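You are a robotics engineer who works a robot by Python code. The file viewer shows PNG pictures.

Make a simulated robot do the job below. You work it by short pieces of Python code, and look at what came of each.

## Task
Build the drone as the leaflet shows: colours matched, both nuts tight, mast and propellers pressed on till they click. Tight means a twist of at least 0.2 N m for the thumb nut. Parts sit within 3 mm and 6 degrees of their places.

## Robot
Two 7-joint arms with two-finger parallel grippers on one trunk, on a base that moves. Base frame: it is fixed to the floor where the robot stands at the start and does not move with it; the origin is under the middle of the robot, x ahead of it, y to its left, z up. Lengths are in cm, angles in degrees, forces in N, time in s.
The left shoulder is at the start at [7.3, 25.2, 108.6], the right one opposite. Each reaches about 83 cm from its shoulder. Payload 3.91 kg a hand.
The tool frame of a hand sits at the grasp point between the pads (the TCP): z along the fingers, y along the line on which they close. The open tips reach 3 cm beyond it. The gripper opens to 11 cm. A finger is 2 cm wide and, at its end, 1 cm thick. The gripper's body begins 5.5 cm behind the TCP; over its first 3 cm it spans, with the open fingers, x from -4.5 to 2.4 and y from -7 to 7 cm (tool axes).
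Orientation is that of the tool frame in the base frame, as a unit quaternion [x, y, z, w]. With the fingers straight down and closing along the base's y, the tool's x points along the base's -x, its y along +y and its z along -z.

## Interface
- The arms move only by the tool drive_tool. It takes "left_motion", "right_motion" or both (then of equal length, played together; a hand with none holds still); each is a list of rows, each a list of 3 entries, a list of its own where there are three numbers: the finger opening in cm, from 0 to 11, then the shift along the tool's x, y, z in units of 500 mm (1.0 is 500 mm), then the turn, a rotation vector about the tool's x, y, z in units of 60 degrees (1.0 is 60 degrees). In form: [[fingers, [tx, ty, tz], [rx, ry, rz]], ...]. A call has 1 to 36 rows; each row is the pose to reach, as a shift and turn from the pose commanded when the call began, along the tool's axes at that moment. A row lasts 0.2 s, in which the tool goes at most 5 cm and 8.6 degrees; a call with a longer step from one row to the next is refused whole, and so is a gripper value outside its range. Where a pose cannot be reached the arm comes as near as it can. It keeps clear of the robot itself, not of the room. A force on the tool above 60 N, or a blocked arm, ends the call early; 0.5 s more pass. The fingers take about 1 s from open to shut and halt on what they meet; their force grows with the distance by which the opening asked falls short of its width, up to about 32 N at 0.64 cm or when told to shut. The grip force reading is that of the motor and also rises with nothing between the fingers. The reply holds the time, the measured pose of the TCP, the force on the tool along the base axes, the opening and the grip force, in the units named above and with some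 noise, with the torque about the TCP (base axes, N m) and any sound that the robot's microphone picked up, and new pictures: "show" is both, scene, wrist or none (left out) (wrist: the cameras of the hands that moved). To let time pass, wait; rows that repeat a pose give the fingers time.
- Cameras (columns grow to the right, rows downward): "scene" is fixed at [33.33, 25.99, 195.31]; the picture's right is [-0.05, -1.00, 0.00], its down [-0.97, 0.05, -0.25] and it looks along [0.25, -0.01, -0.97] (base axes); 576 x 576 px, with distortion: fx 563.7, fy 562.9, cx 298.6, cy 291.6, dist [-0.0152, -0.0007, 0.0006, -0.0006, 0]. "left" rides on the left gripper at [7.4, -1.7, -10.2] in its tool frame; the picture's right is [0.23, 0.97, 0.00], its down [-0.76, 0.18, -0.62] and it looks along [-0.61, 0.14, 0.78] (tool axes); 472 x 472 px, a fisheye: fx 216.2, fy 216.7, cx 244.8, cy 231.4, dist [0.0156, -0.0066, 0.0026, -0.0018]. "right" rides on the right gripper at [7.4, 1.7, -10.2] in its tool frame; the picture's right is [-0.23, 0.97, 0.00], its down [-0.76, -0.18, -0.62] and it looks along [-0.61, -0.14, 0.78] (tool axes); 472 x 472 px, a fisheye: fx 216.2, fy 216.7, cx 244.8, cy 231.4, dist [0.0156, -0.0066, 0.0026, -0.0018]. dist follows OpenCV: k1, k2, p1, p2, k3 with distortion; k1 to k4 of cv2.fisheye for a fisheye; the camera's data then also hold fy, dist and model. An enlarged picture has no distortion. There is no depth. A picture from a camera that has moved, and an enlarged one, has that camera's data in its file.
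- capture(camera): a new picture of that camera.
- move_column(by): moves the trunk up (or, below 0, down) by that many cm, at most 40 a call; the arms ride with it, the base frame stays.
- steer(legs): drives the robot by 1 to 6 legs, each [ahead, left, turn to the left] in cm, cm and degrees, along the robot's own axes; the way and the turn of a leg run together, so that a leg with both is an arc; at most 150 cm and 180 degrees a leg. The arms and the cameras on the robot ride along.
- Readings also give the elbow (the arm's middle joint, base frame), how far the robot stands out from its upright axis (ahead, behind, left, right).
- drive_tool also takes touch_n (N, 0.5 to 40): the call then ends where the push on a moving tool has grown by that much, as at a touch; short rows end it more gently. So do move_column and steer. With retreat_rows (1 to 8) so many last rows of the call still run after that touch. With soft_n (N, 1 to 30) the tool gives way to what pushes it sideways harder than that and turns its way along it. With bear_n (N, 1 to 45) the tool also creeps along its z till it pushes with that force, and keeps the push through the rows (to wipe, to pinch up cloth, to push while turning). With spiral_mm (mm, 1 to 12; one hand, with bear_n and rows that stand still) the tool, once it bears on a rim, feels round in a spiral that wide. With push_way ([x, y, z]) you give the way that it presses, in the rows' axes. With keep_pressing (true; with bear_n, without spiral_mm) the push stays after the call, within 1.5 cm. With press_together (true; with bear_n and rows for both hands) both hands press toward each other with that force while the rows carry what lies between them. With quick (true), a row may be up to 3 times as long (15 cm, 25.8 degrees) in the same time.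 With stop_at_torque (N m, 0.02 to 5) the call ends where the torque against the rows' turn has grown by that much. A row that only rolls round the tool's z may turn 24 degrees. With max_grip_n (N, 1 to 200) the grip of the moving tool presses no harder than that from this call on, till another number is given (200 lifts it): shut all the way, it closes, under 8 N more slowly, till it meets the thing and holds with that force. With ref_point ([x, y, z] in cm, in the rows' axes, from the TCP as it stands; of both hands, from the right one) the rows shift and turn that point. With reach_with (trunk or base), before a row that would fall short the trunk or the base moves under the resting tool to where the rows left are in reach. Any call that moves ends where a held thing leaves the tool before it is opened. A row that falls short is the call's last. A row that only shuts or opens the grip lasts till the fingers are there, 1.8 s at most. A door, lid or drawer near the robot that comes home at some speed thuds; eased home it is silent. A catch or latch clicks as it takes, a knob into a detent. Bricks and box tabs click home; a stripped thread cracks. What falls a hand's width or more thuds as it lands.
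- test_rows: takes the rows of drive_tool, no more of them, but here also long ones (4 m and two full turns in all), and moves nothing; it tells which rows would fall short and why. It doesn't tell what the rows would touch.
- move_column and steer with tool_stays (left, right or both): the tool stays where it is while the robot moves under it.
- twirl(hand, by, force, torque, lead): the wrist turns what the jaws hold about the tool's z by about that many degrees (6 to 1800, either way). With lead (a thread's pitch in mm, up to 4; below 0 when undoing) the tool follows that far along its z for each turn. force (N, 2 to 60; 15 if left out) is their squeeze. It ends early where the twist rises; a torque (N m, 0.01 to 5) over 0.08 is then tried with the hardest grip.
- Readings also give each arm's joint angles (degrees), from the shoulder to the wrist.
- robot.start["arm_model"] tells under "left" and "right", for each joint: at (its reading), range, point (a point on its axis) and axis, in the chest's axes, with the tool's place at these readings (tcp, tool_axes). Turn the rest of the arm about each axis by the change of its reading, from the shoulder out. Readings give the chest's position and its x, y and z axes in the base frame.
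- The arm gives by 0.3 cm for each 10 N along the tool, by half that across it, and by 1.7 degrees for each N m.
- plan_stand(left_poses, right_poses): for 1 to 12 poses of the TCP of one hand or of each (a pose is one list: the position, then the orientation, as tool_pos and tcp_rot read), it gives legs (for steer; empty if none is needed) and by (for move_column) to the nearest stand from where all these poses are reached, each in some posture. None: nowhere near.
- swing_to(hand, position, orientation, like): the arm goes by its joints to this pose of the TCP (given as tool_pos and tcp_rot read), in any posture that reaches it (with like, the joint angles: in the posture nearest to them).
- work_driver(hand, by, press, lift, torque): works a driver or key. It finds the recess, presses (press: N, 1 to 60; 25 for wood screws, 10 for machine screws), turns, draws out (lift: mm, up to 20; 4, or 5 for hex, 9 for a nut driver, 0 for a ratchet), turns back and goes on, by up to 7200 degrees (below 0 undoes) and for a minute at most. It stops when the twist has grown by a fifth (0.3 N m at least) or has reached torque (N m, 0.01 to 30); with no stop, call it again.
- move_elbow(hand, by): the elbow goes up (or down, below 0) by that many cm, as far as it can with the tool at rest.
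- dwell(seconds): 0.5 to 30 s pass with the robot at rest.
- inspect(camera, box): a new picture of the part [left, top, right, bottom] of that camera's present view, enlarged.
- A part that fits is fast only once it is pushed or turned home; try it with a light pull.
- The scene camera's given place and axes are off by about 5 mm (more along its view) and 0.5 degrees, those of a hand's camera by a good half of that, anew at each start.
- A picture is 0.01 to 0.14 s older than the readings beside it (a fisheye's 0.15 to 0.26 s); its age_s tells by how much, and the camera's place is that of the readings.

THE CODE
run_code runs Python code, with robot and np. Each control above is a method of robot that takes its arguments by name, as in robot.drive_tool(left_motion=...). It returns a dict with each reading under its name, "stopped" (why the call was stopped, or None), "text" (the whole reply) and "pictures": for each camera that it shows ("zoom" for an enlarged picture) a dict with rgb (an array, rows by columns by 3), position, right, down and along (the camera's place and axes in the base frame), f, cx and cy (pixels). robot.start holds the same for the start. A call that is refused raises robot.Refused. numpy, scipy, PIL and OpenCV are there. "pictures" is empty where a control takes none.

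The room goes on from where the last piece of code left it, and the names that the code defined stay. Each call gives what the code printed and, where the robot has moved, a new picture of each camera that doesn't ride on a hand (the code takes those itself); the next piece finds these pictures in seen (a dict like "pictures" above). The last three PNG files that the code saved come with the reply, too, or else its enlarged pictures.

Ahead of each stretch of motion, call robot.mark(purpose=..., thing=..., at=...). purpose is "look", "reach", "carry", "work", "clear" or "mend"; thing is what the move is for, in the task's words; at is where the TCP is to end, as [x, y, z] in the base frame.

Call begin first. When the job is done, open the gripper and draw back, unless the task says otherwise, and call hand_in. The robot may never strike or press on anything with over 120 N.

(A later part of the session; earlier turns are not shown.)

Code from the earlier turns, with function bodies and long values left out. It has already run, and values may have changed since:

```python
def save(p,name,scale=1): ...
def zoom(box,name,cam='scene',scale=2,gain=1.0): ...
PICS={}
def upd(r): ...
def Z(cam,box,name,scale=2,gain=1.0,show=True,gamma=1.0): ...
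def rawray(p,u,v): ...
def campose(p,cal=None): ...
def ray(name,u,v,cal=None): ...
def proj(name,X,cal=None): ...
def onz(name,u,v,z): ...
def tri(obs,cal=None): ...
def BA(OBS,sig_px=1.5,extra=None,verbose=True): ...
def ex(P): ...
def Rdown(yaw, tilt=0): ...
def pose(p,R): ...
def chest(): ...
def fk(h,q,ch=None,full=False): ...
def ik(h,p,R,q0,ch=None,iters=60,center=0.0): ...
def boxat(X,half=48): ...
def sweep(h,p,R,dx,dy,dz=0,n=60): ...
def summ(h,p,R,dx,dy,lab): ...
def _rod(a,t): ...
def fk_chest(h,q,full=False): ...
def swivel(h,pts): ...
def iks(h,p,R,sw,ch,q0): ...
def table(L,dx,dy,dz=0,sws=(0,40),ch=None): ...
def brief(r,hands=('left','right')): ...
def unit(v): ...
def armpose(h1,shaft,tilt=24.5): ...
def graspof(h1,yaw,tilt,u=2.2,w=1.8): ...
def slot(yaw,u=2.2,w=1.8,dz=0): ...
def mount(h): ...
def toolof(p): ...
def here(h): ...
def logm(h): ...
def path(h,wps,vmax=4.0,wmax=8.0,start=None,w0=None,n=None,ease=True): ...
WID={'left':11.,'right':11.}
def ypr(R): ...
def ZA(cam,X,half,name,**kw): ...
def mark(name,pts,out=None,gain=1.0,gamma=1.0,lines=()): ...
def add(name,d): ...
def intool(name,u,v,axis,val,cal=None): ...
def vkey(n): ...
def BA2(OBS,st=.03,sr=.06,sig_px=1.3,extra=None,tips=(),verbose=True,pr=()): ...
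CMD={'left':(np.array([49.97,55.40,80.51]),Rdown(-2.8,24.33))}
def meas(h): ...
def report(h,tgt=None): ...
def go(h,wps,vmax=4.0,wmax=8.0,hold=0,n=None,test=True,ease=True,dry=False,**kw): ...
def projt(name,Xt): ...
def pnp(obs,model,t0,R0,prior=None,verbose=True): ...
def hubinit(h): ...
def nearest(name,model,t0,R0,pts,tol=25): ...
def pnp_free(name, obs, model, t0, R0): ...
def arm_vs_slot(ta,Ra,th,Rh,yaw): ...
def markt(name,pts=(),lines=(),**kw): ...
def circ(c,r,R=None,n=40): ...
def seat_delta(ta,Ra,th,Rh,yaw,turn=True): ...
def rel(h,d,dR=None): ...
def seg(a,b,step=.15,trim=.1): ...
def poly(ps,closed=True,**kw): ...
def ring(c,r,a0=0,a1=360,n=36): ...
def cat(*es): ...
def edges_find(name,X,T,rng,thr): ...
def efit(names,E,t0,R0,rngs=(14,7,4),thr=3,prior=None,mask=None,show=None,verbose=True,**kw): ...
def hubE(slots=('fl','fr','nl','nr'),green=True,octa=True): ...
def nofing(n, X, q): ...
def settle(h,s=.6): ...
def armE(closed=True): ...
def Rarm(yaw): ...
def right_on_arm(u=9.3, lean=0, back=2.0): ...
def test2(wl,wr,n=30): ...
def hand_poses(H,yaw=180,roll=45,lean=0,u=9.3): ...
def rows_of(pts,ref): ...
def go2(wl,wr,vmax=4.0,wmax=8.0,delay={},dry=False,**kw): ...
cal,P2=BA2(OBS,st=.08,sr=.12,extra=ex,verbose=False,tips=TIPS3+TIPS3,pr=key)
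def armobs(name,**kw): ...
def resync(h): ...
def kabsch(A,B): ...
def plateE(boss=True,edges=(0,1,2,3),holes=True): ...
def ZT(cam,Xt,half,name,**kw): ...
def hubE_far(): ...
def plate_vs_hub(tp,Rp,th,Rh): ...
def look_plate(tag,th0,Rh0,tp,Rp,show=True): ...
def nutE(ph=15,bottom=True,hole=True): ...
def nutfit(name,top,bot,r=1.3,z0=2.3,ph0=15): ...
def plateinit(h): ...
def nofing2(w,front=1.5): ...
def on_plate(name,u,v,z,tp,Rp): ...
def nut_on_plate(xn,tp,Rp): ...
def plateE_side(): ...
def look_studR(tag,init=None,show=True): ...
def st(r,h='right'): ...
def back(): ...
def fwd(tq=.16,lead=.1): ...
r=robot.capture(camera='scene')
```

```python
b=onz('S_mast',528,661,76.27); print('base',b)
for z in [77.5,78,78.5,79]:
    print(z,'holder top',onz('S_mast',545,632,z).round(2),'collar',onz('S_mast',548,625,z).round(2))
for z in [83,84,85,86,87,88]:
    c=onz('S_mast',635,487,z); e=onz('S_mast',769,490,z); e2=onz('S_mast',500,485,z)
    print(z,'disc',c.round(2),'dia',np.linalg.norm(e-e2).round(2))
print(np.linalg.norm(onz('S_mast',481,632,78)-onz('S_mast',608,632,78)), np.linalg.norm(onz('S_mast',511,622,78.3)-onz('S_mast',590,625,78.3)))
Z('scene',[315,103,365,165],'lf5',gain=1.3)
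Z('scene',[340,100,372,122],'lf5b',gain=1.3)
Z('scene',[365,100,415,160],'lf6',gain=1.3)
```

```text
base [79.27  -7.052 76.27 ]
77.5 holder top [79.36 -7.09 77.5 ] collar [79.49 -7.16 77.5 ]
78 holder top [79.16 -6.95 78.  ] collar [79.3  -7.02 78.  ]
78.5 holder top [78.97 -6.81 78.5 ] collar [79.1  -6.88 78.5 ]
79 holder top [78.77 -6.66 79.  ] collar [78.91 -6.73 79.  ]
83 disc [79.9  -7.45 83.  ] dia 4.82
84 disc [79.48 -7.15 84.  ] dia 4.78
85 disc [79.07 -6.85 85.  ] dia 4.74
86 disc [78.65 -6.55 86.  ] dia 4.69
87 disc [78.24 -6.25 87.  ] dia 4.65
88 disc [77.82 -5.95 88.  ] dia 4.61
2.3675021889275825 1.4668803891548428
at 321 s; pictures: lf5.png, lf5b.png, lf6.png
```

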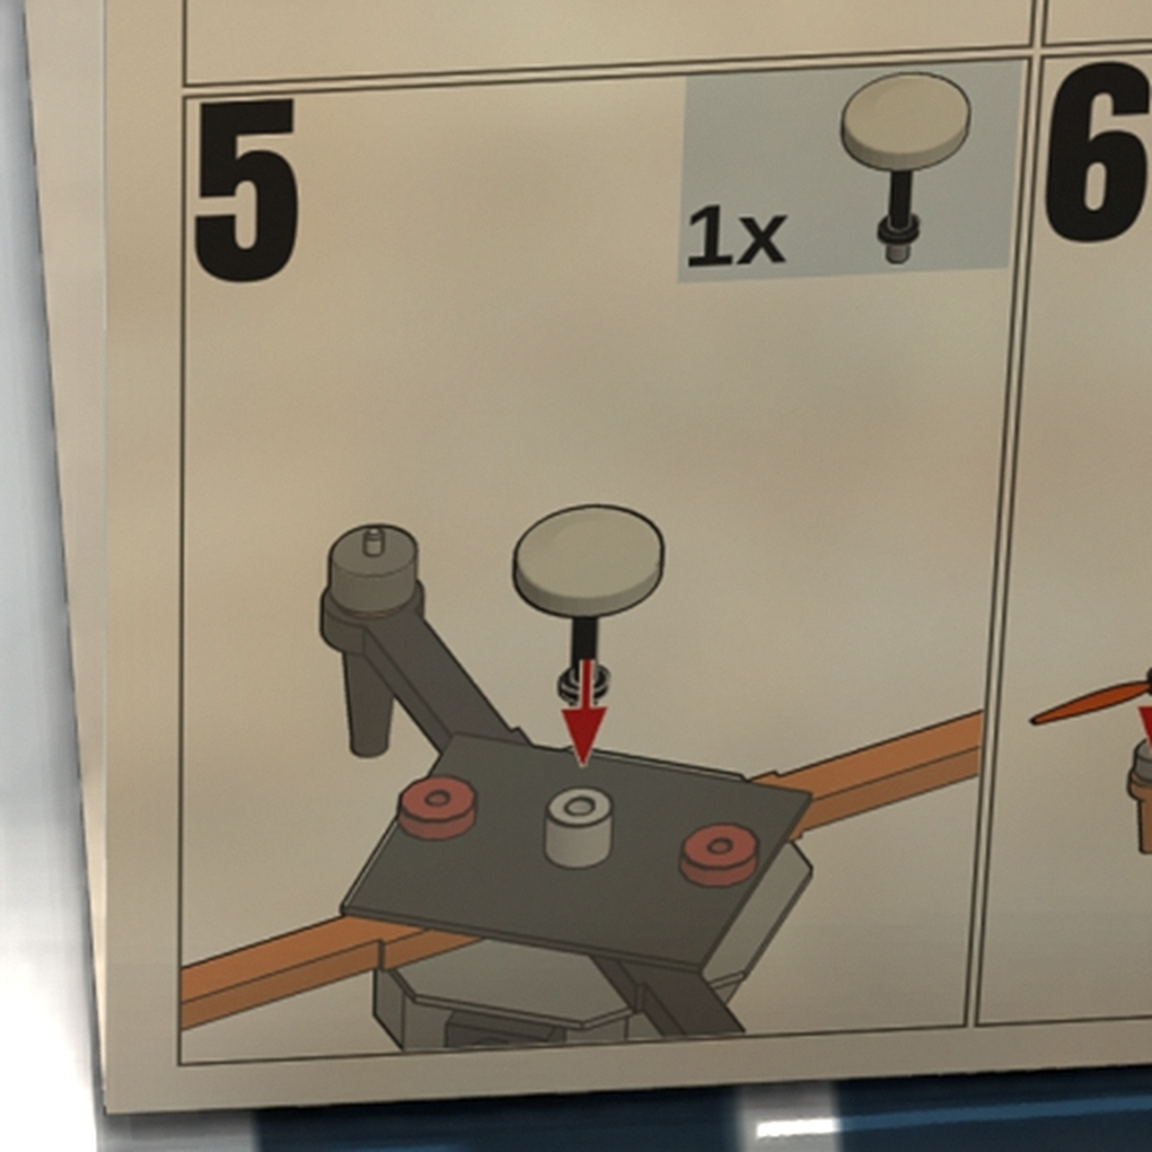

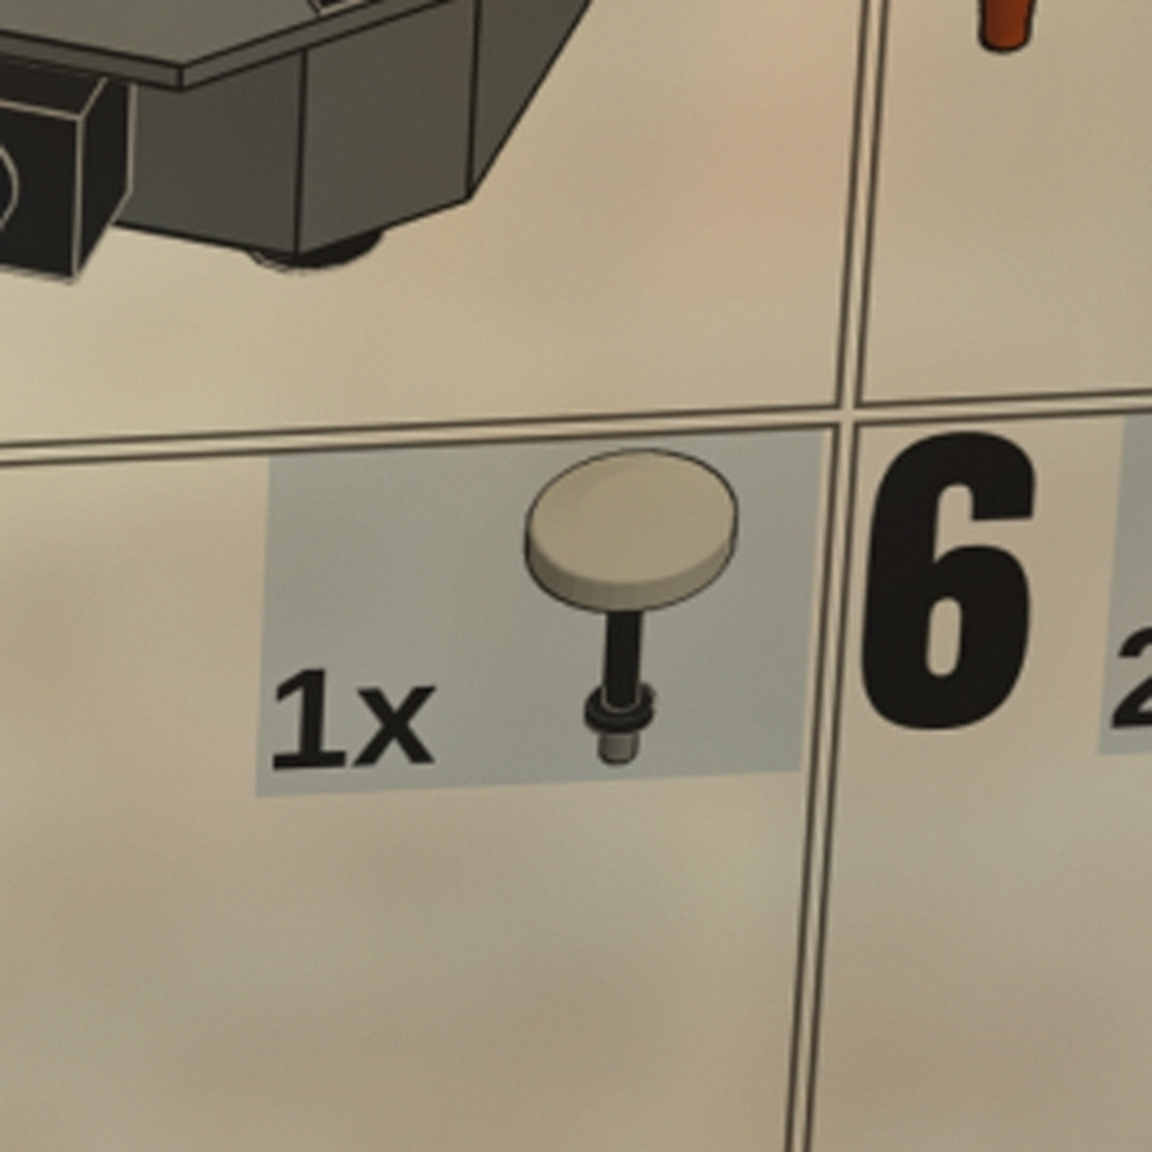

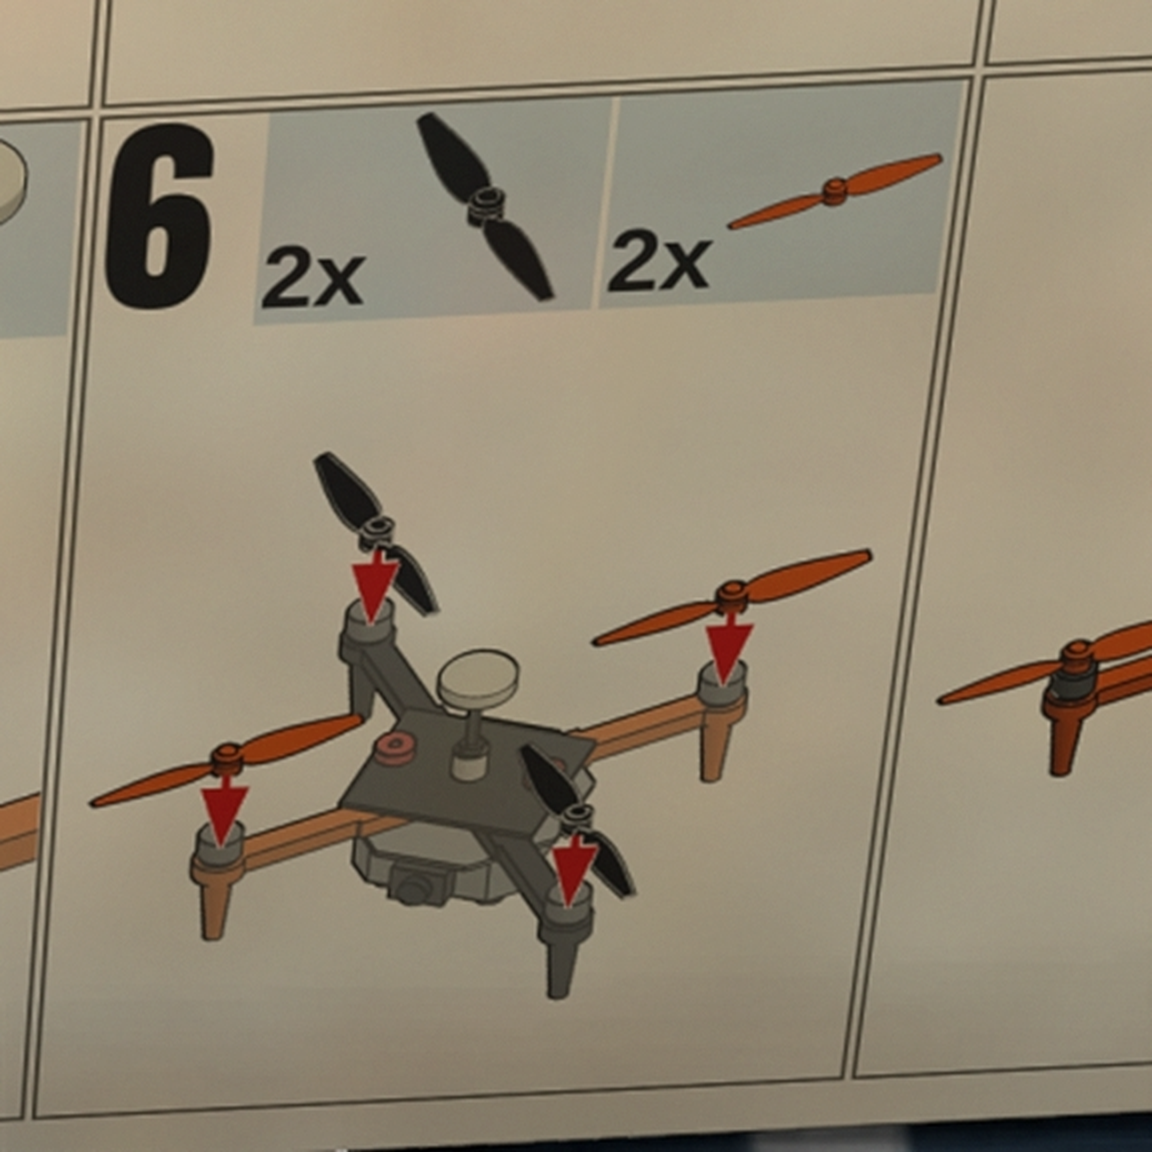

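```python
h='right'
resync(h)
p0,R0=CMD[h][:2] if isinstance(CMD[h],(tuple,list)) else (None,None)
print(p0,ypr(R0))
Rm=Rdown(-160)
MAST=np.array([79.27,-7.05,84.4])
wps=[(p0+np.array([0,0,4.5]),R0,3.7),(np.array([68,20,94.]),Rdown(-151),5.0),(np.array([78,-4,93.]),Rdown(-158),7.0),(np.array([79.27,-7.05,90.5]),Rm,7.0)]
WID[h]=3.7
print(go(h,wps,dry=True))
```

```text
[65.114 27.699 87.296] [-148.67    0.72    0.06]
NOT MOVED: 13 every row is in reach
None
at 321 s; pictures: scene
```

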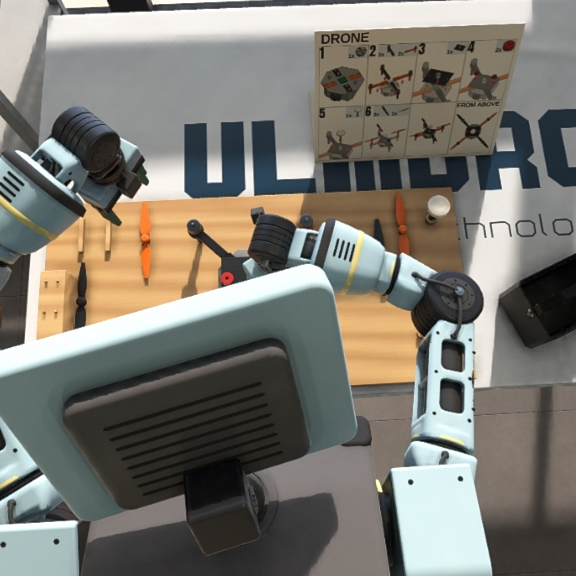

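```python
robot.mark(purpose='clear',thing='right thumb nut',at=[65.1,27.7,91.8])
r=robot.drive_tool(right_motion=[[3.7,[0,0,0],[0,0,0]]]); upd(r); brief(r,['right'])
resync(h); WID[h]=3.7
p0,R0=CMD[h][:2]; print(p0,ypr(R0))
wps=[(p0+np.array([0,0,4.5]),R0,3.7),(np.array([68,20,94.]),Rdown(-151),5.0),(np.array([78,-4,93.]),Rdown(-158),7.0),(np.array([79.27,-7.05,90.5]),Rm,7.0)]
robot.mark(purpose='reach',thing='mast',at=[79.27,-7.05,84.7])
r=go(h,wps,vmax=3.5)
settle(h,0.6)
here(h); save(PICS[h],'r.png',2)
ZA('right',[79.27,-7.05,81.5],55,'R60')
```

```text
t 321.8 stopped: None
  >> left_mean force: [0.21, 0.36, 0.11]
  >> right_mean force: [0.02, 0.21, 0.2]
  >> right joints allow a turn about the tool's z of: [140.0, -210.0]
right [65.02, 27.72, 87.25] [0.963, 0.27, -0.006, 0.002] F [0.2, -0.5, 0.9] T [0.0, -0.02, -0.02] w 3.64 gf 0.1 q [100.3, 19.8, -80.4, 93.0, -105.1, 95.1, 40.4] el [52.86, -0.42, 104.73]
[65.104 27.694 87.286] [-148.67    0.73    0.06]
15 rows
t 325.3 stopped: None
  >> right joints allow a turn about the tool's z of: [180.0, -160.0]
right [78.86, -7.12, 90.58] [0.985, 0.172, 0.001, 0.002] F [-0.2, -0.4, 0.7] T [0.02, -0.02, 0.0] w 6.97 gf 0.0 q [105.3, 41.4, -73.2, 56.9, -102.5, 92.5, -5.5] el [48.34, -11.65, 108.78]
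right at [78.839 -7.085 90.62 ] yaw/tilt/roll [-160.19   -0.06    0.2 ] err [-0.431 -0.035  0.12 ] [-0.172 -0.124 -0.188]
right at [78.886 -7.063 90.618] yaw/tilt/roll [-160.2    -0.13    0.22] err [-0.384 -0.013  0.118] [-0.163 -0.193 -0.197]
at 326 s; pictures: scene, r.png, R60.png
```

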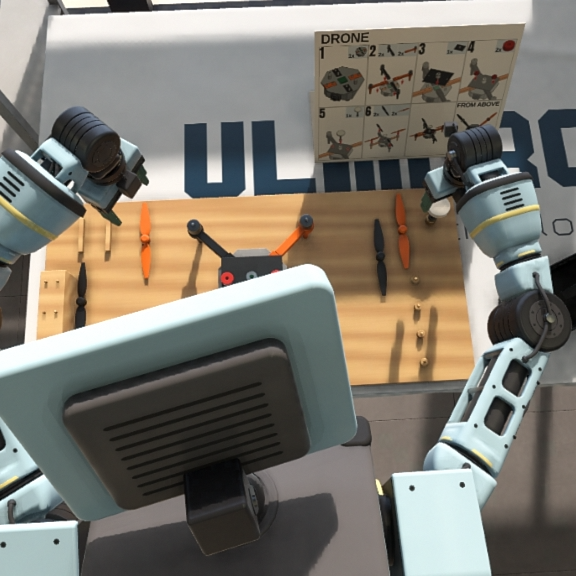

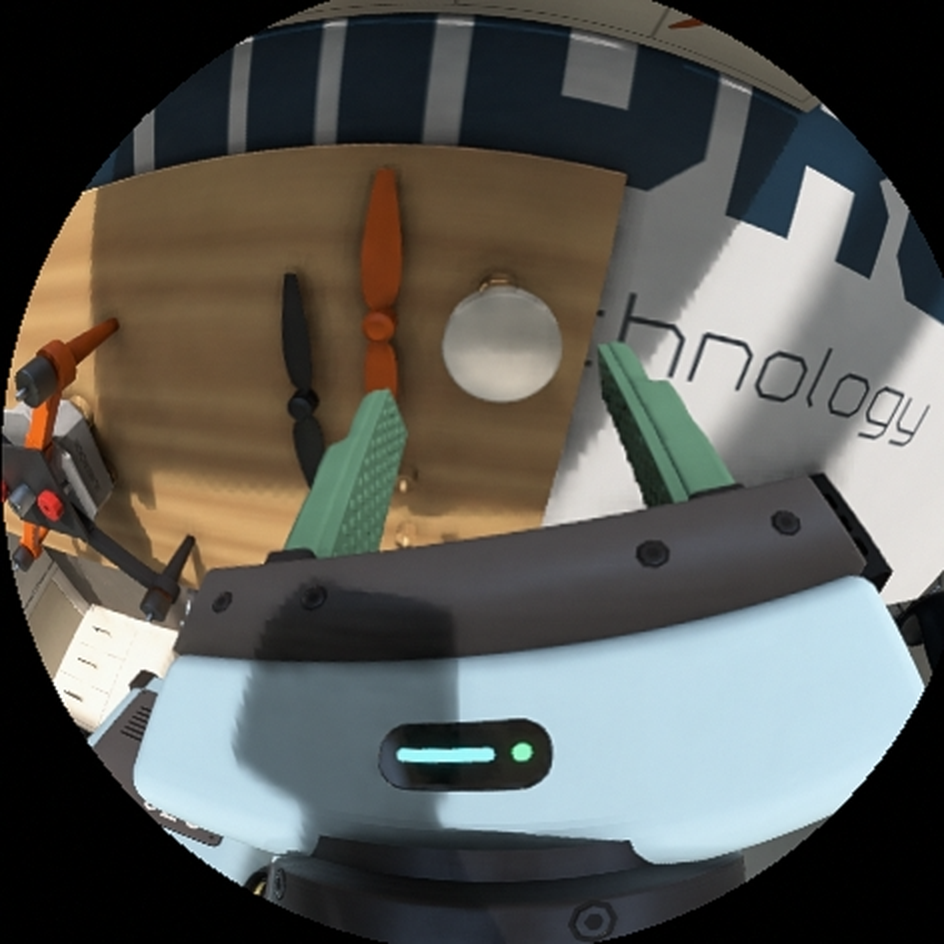

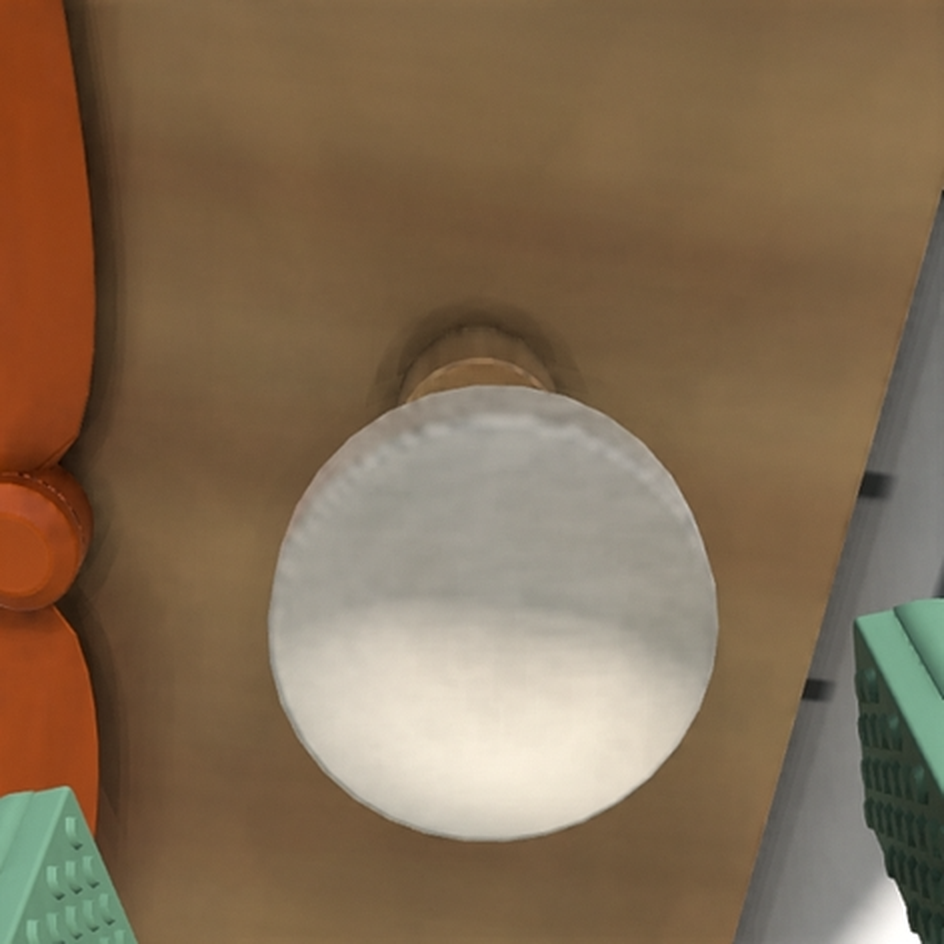

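```python
print(tri([('R60',493,628),('S_mast',635,487)]))
from scipy.optimize import least_squares as LS
def circfit(obs,x0):
    def f(x):
        return [np.linalg.norm(onz(n,u,v,x[2])[:2]-x[:2])-x[3] for n,u,v in obs]
    s=LS(f,x0); return s.x.round(3),np.round(s.fun,3)
obs=[('R60',490,841),('R60',269,632),('R60',718,628),('R60',490,420),('S_mast',630,366),('S_mast',769,492),('S_mast',640,607),('S_mast',500,482)]
print(circfit(obs,[79.3,-7,84.4,2.4]))
# bottom rim
obs=[('R60',490,385),('S_mast',628,636)]
for z in [83,83.3,83.6]:
    print(z,[np.linalg.norm(onz(n,u,v,z)[:2]-np.array([79.27,-7.05])).round(2) for n,u,v in obs])
ZA('right',[77.1,-0.7,77.2],18,'R60o',gain=1.3)
ZA('right',[71.1,4.8,77.2],18,'R60b',gain=2.0,gamma=0.7)
```

```text
(array([79.257, -7.139, 84.49 ]), [0.13, 0.13])
(array([79.144, -7.098, 84.769,  2.339]), array([ 0.064, -0.158,  0.191, -0.068, -0.02 , -0.155, -0.075,  0.221]))
83 [np.float64(1.98), np.float64(2.21)]
83.3 [np.float64(2.06), np.float64(2.33)]
83.6 [np.float64(2.14), np.float64(2.45)]
at 326 s; pictures: R60o.png, R60b.png
```

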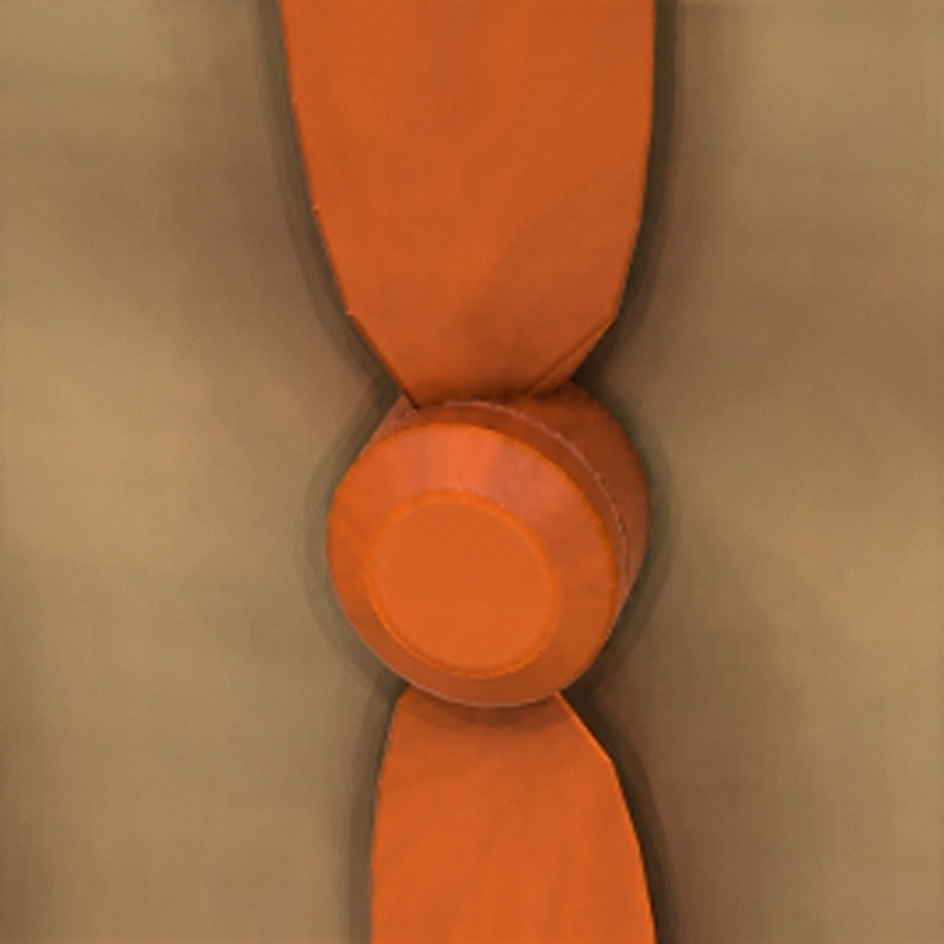

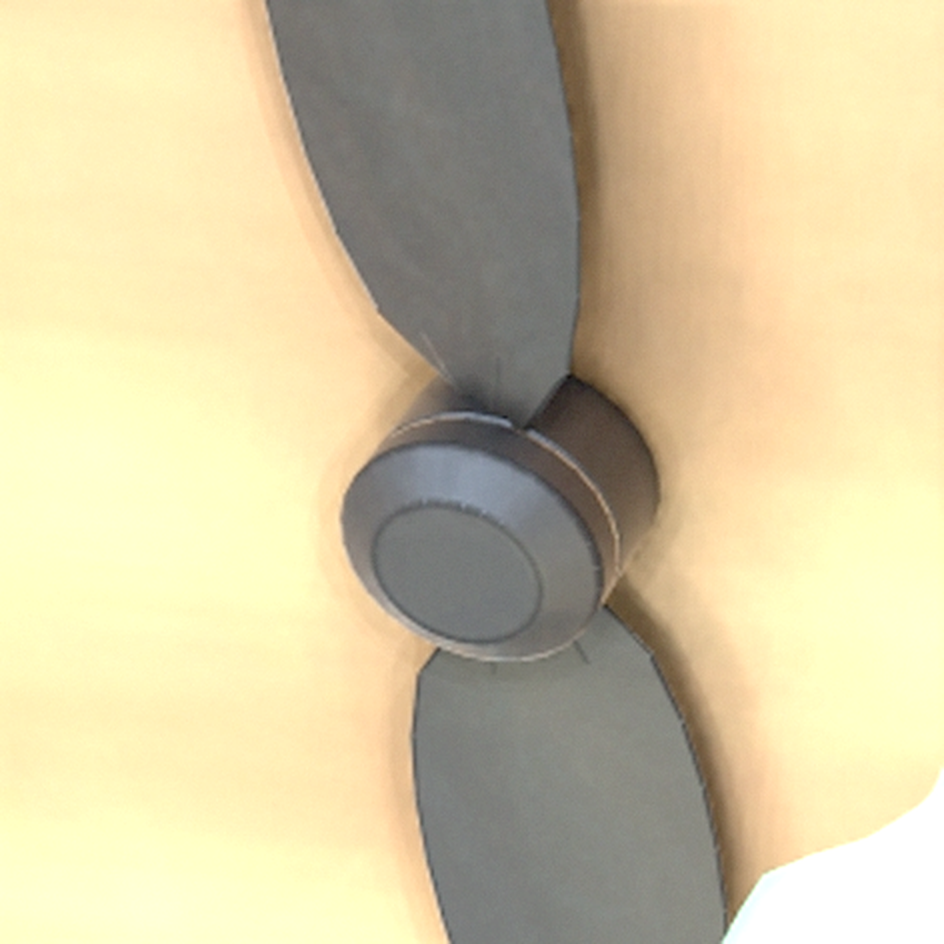

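```python
for z in [84.0,84.4,84.8]:
    a=[onz('R60',u,v,z) for u,v in [(490,841),(490,420),(269,632),(718,628)]]
    print(z,((a[0]+a[1])/2).round(2),np.linalg.norm(a[0]-a[1]).round(2),((a[2]+a[3])/2).round(2),np.linalg.norm(a[2]-a[3]).round(2))
    a=[onz('S_mast',u,v,z) for u,v in [(630,366),(640,607),(769,492),(500,482)]]
    print('  S',((a[0]+a[1])/2).round(2),np.linalg.norm(a[0]-a[1]).round(2),((a[2]+a[3])/2).round(2),np.linalg.norm(a[2]-a[3]).round(2))
def cp(c,r,n=48): return [np.array(c)+r*np.array([np.cos(a),np.sin(a),0]) for a in np.linspace(0,2*np.pi,n)]
c=np.array([79.25,-7.1])
L=[cp([*c,84.4],2.3),cp([*c,83.3],2.3),cp([*c,77.8],1.2),cp([*c,76.27],1.2)]
pts=[p for l in L for p in l]
import cv2
from PIL import Image
def over(name,pts,out,gain=1.0,gamma=1.0,col=(255,0,255),rad=2):
    im=PICS[name]['rgb'].astype(float)
    im=np.clip(((im/255)**gamma)*gain*255,0,255).astype(np.uint8)
    im=np.ascontiguousarray(cv2.resize(im,None,fx=2,fy=2,interpolation=cv2.INTER_CUBIC))
    for p in pts:
        u,v=proj(name,np.array(p,float))[:2]
        cv2.circle(im,(int(round(u)),int(round(v))),rad,col,-1)
    Image.fromarray(im).save(out)
over('R60',pts,'o1.png'); over('S_mast',pts,'o2.png')
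```

```text
84.0 [78.76 -7.31 84.  ] 4.89 [78.98 -7.32 84.  ] 4.93
  S [79.5  -7.15 84.  ] 4.6 [79.48 -7.14 84.  ] 4.78
84.4 [78.94 -7.28 84.4 ] 4.77 [79.15 -7.28 84.4 ] 4.81
  S [79.34 -7.03 84.4 ] 4.58 [79.32 -7.02 84.4 ] 4.76
84.8 [79.11 -7.24 84.8 ] 4.66 [79.32 -7.25 84.8 ] 4.69
  S [79.17 -6.91 84.8 ] 4.57 [79.15 -6.9  84.8 ] 4.74
at 326 s; pictures: o1.png, o2.png
```

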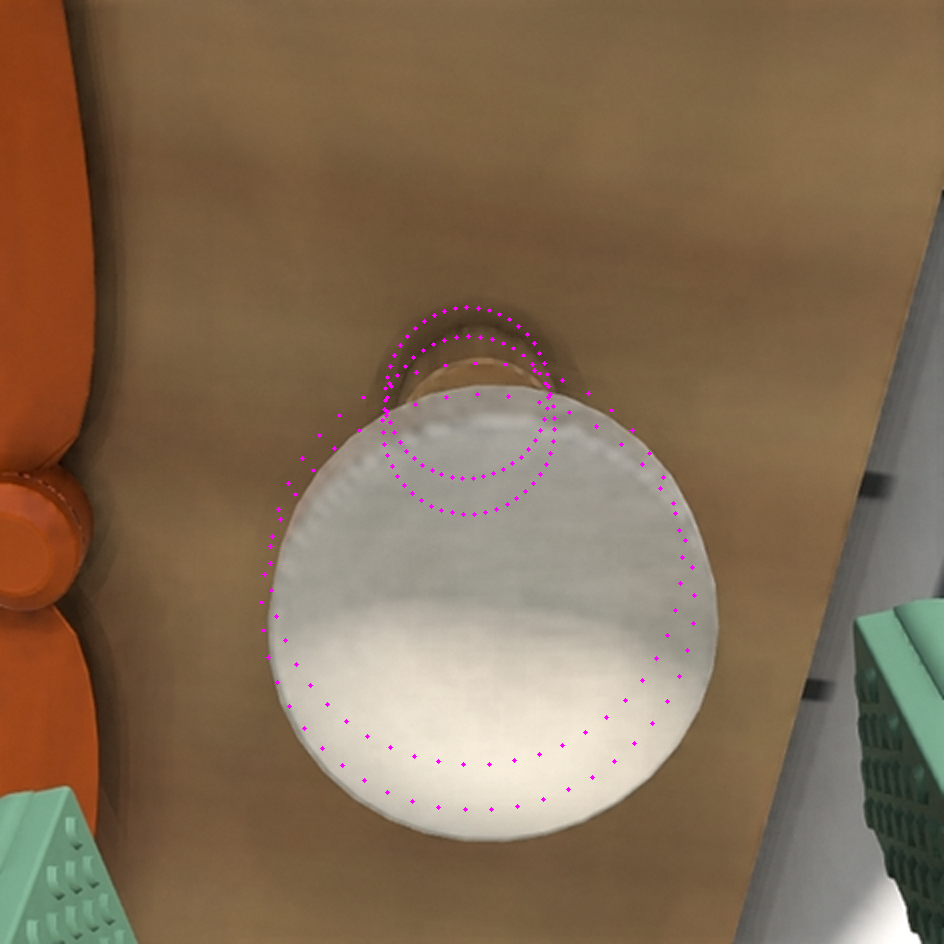

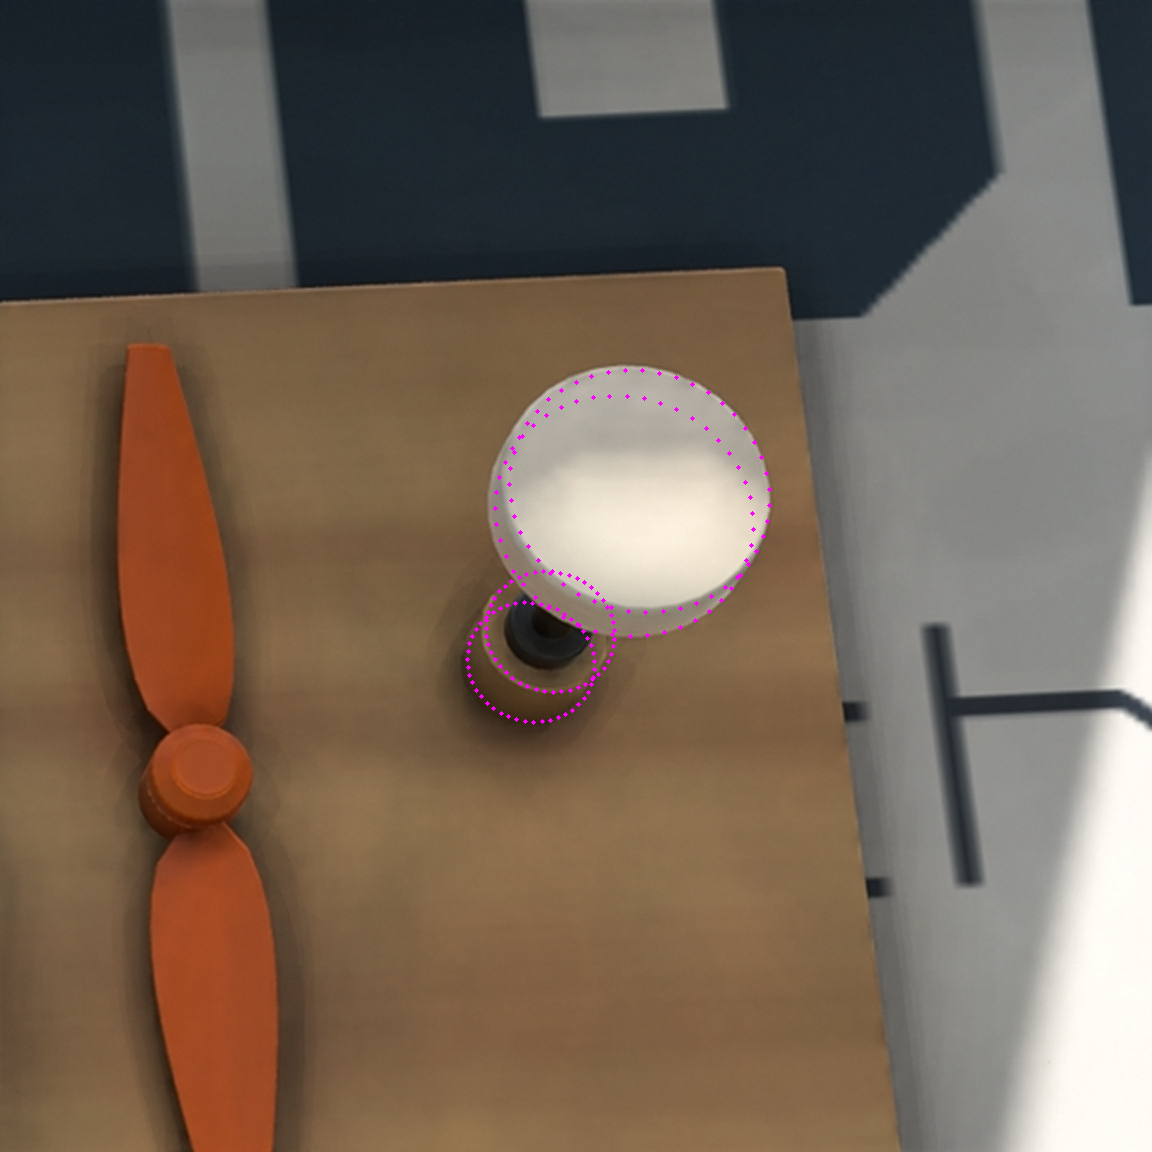

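```python
pm,Rmm=meas(h)[:2]
tgt=np.array([78.98,-7.28,84.8])
d=tgt-pm
pc=CMD[h][0]+d
r=go(h,[(CMD[h][0]+np.array([d[0],d[1],-2]),Rm,6.6),(pc,Rm,6.0)],vmax=2.0)
settle(h,0.5)
ZT('right',[0,0,2],62,'R61')
```

```text
5 rows
t 327.5 stopped: None
  >> right joints allow a turn about the tool's z of: [180.0, -160.0]
right [79.05, -7.53, 84.57] [0.985, 0.172, 0.002, 0.001] F [0.0, -0.6, -1.1] T [0.01, 0.03, 0.01] w 5.96 gf 0.0 q [100.4, 39.3, -73.9, 52.1, -103.5, 86.2, -8.0] el [48.42, -10.8, 106.12]
right at [79.108 -7.45  84.652] yaw/tilt/roll [-160.21   -0.15    0.16] err [-0.256 -0.183 -0.03 ] [-0.098 -0.191 -0.214]
right at [79.107 -7.445 84.652] yaw/tilt/roll [-160.22   -0.14    0.16] err [-0.257 -0.178 -0.029] [-0.1   -0.188 -0.218]
at 328 s; pictures: scene, R61.png
```

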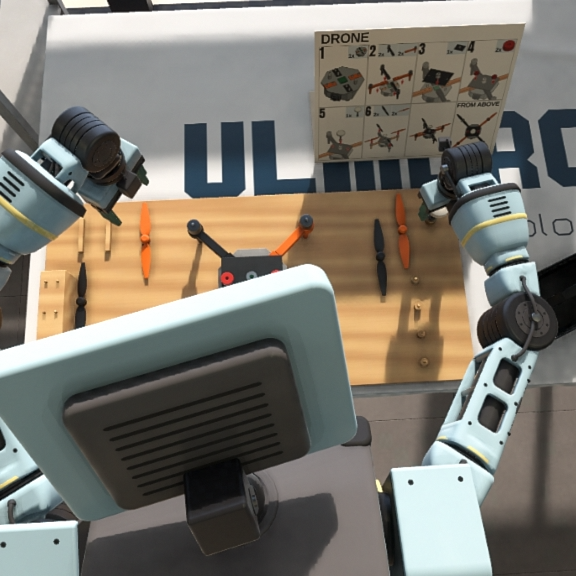

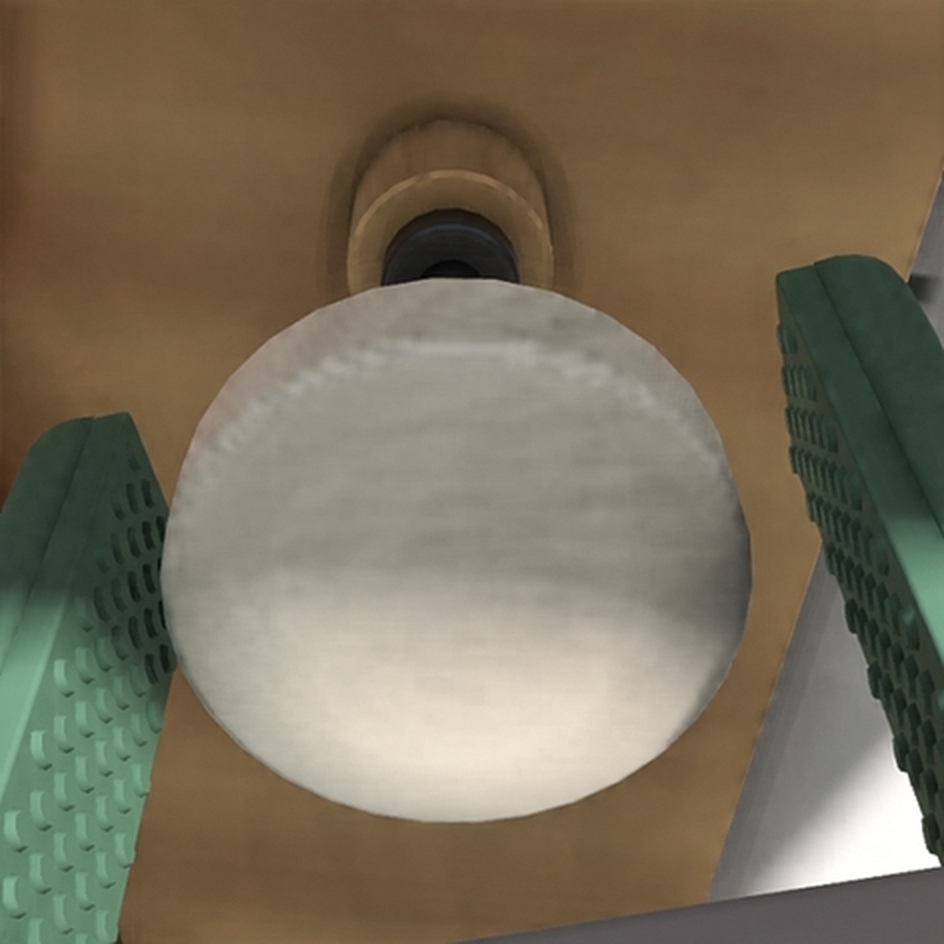

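```python
obs=[('R60',490,841),('R60',269,632),('R60',718,628),('R60',490,420),('R61',460,822),('R61',162,580),('R61',751,570),('R61',455,345)]
print(circfit(obs,[79.0,-7.3,84.4,2.4]))
x,_=circfit(obs,[79.0,-7.3,84.4,2.4])
pm,Rmm=meas(h)[:2]
print('in tool',Rmm.inv().apply(x[:3]-pm) if hasattr(Rmm,'inv') else Rmm.T@(x[:3]-pm))
c=x[:2]
L=[cp([*c,x[2]],x[3]),cp([*c,x[2]-1.1],x[3]),cp([*c,77.8],1.2),cp([*c,76.27],1.2),cp([*c,78.1],0.75)]
pts=[p for l in L for p in l]
over('R60',pts,'o1.png'); over('R61',pts,'o2.png')
```

```text
(array([78.875, -7.313, 84.231,  2.438]), array([-0.017, -0.012,  0.014, -0.035, -0.006,  0.038,  0.012,  0.005]))
in tool [-0.175 -0.203  0.42 ]
at 328 s; pictures: o1.png, o2.png
```

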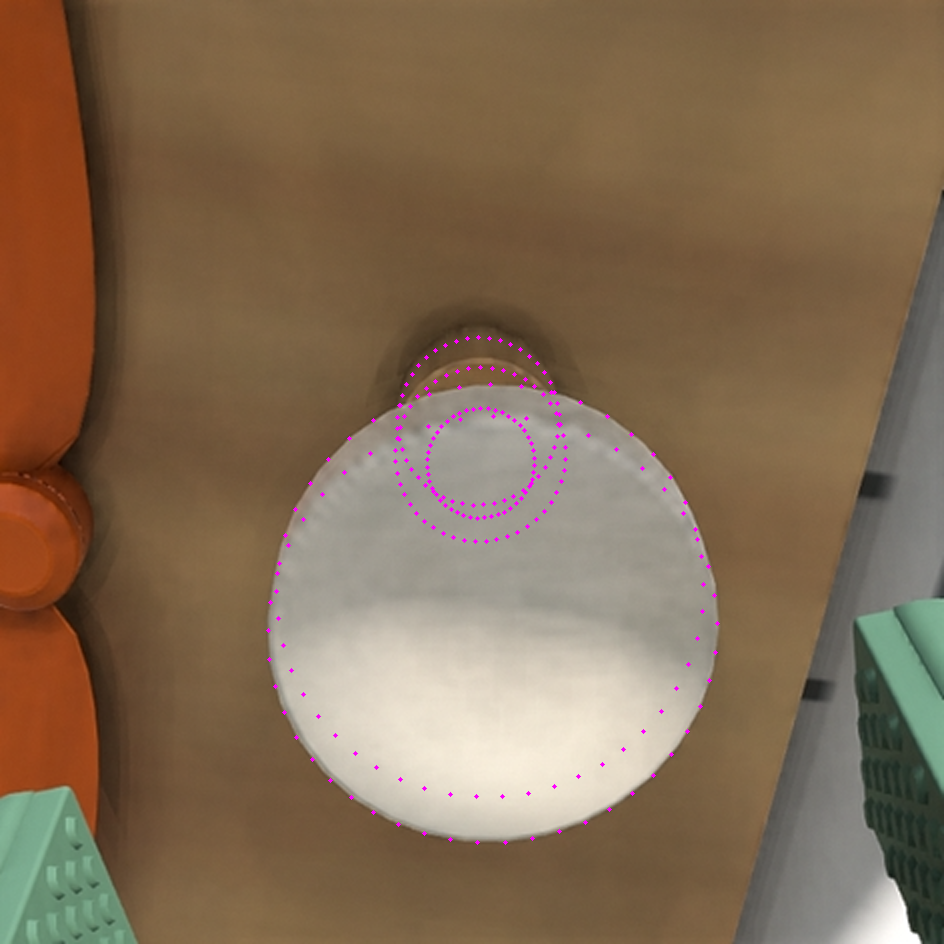

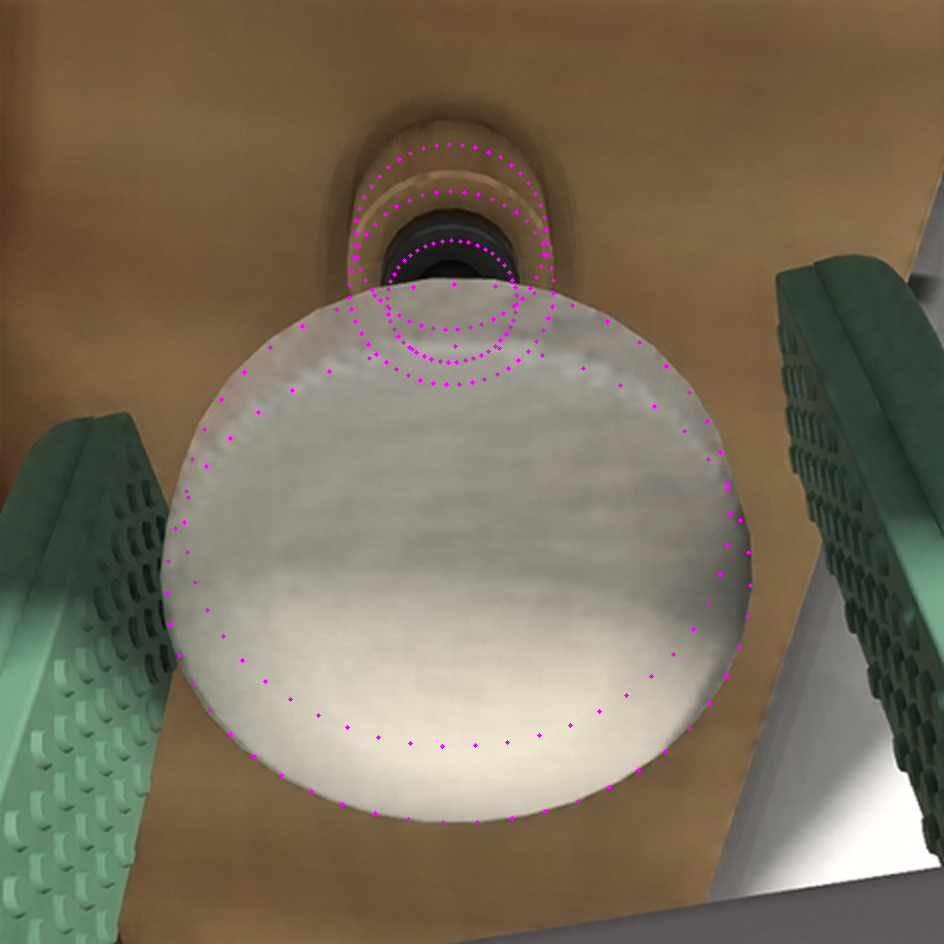

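```python
p,R=rel(h,[-0.05,-0.19,0])
rows=rows_of([(p,R,5.4),(p,R,0.0),(p,R,0.0),(p,R,0.0)],CMD[h])
print(rows)
r=go(h,[(p,R,5.3)],n=1)
r=robot.drive_tool(right_motion=[[0,[0,0,0],[0,0,0]]],max_grip_n=200); upd(r); brief(r,['right']); WID[h]=0
settle(h,0.5)
ZT('right',[0,0,2],62,'R62')
```

```text
[[5.4, [-0.0010000000000001106, -0.0038000000000000416, 0.0], [0.0, 0.0, 0.0]], [0.0, [-0.0010000000000001106, -0.0038000000000000416, 0.0], [0.0, 0.0, 0.0]], [0.0, [-0.0010000000000001106, -0.0038000000000000416, 0.0], [0.0, 0.0, 0.0]], [0.0, [-0.0010000000000001106, -0.0038000000000000416, 0.0], [0.0, 0.0, 0.0]]]
1 rows
t 328.7 stopped: None
  >> right joints allow a turn about the tool's z of: [180.0, -160.0]
right [79.11, -7.12, 84.75] [0.985, 0.172, 0.002, 0.001] F [-0.7, 0.3, 0.0] T [0.02, -0.03, -0.01] w 5.25 gf 0.1 q [100.3, 39.4, -73.9, 52.8, -103.5, 86.2, -7.5] el [48.38, -10.84, 106.05]
right at [79.048 -7.195 84.725] yaw/tilt/roll [-160.22   -0.14    0.1 ] err [-0.204 -0.09   0.043] [-0.046 -0.165 -0.22 ]
t 329.7 stopped: None
  >> left_mean force: [0.11, -0.04, -0.18]
  >> right_mean force: [0.17, -0.04, 0.42]
  >> right joints allow a turn about the tool's z of: [180.0, -160.0]
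right [79.11, -7.13, 84.75] [0.985, 0.172, 0.001, 0.001] F [0.5, 0.1, -0.9] T [-0.01, 0.03, -0.01] w 4.6 gf 32.1 q [100.3, 39.5, -73.9, 52.8, -103.5, 86.2, -7.5] el [48.38, -10.84, 106.05]
right at [79.042 -7.203 84.725] yaw/tilt/roll [-160.22   -0.14    0.1 ] err [-0.209 -0.098  0.043] [-0.042 -0.163 -0.225]
at 330 s; pictures: scene, R62.png
```

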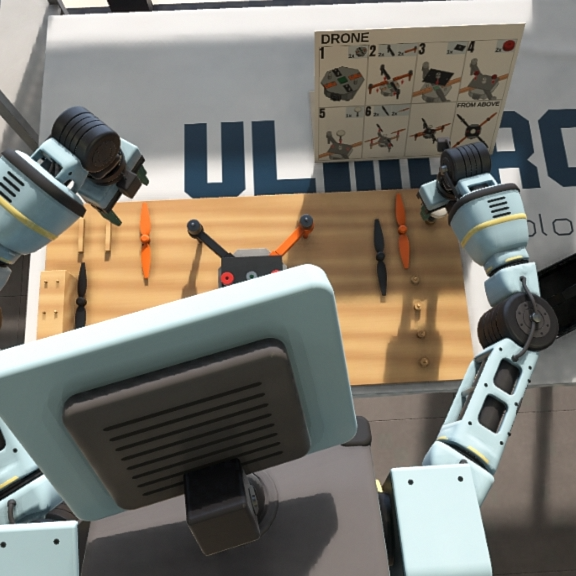

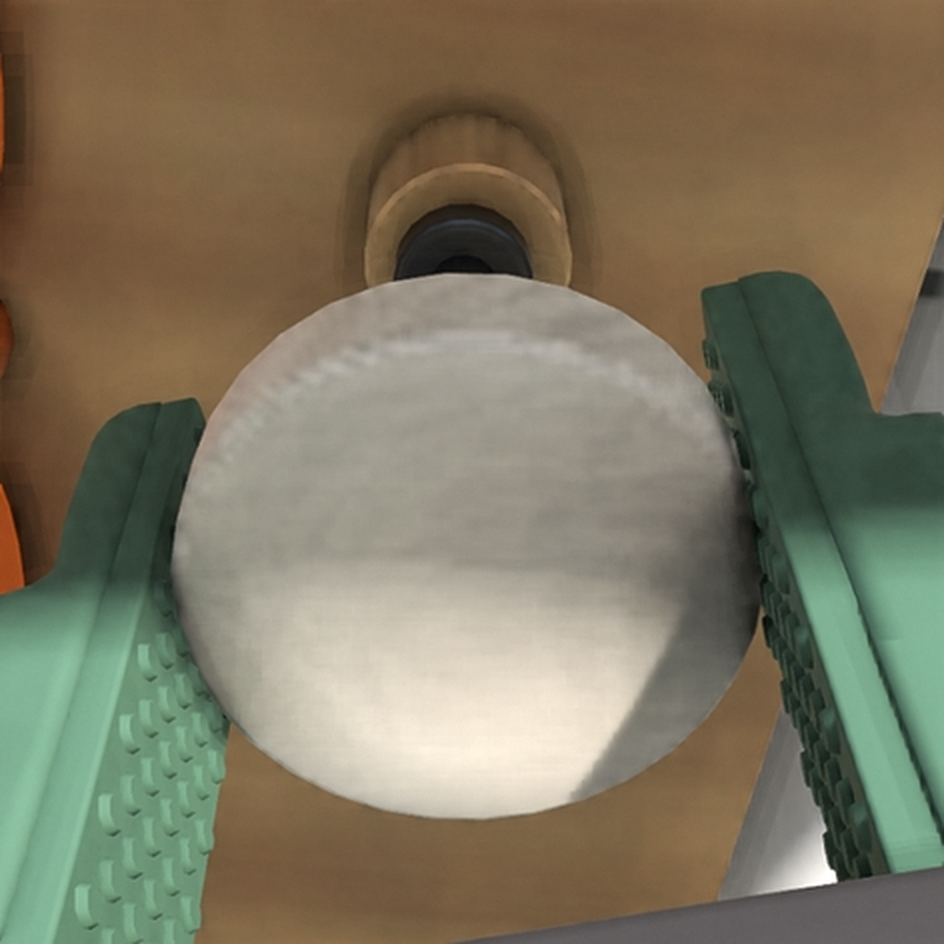

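```python
robot.mark(purpose='carry',thing='mast',at=[65.12,32.66,93.0])
p0=CMD[h][0].copy()
wps=[(p0+np.array([0,0,1.0]),Rm,0),(p0+np.array([0,0,3.0]),Rm,0),(p0+np.array([-0.5,1.5,9]),Rm,0),(np.array([76,3,97.5]),Rm,0),(np.array([67,27.5,98.]),Rm,0),(np.array([65.2,32.66,96.0]),Rm,0)]
r=go(h,wps,vmax=3.0)
settle(h,0.6)
ZT('right',[0,0,8.5],25,'R63')
here('left'); save(PICS['left'],'l.png',2)
ZA('left',[65.12,32.66,87],22,'L63',gain=1.3)
```

```text
19 rows
t 334.5 stopped: None
  >> right joints allow a turn about the tool's z of: [120.0, -220.0]
right [65.26, 32.81, 96.1] [0.985, 0.172, 0.001, 0.001] F [-0.4, -0.6, -0.6] T [0.0, 0.0, 0.0] w 4.6 gf 31.8 q [111.0, 11.9, -79.5, 88.2, -96.4, 99.0, 55.8] el [54.72, 4.12, 110.68]
right at [65.29  32.721 96.079] yaw/tilt/roll [-160.23   -0.08    0.15] err [0.09  0.061 0.079] [-0.114 -0.121 -0.23 ]
right at [65.25  32.721 96.089] yaw/tilt/roll [-160.28   -0.02    0.14] err [0.05  0.061 0.089] [-0.123 -0.065 -0.282]
at 335 s; pictures: scene, R63.png, l.png, L63.png
```

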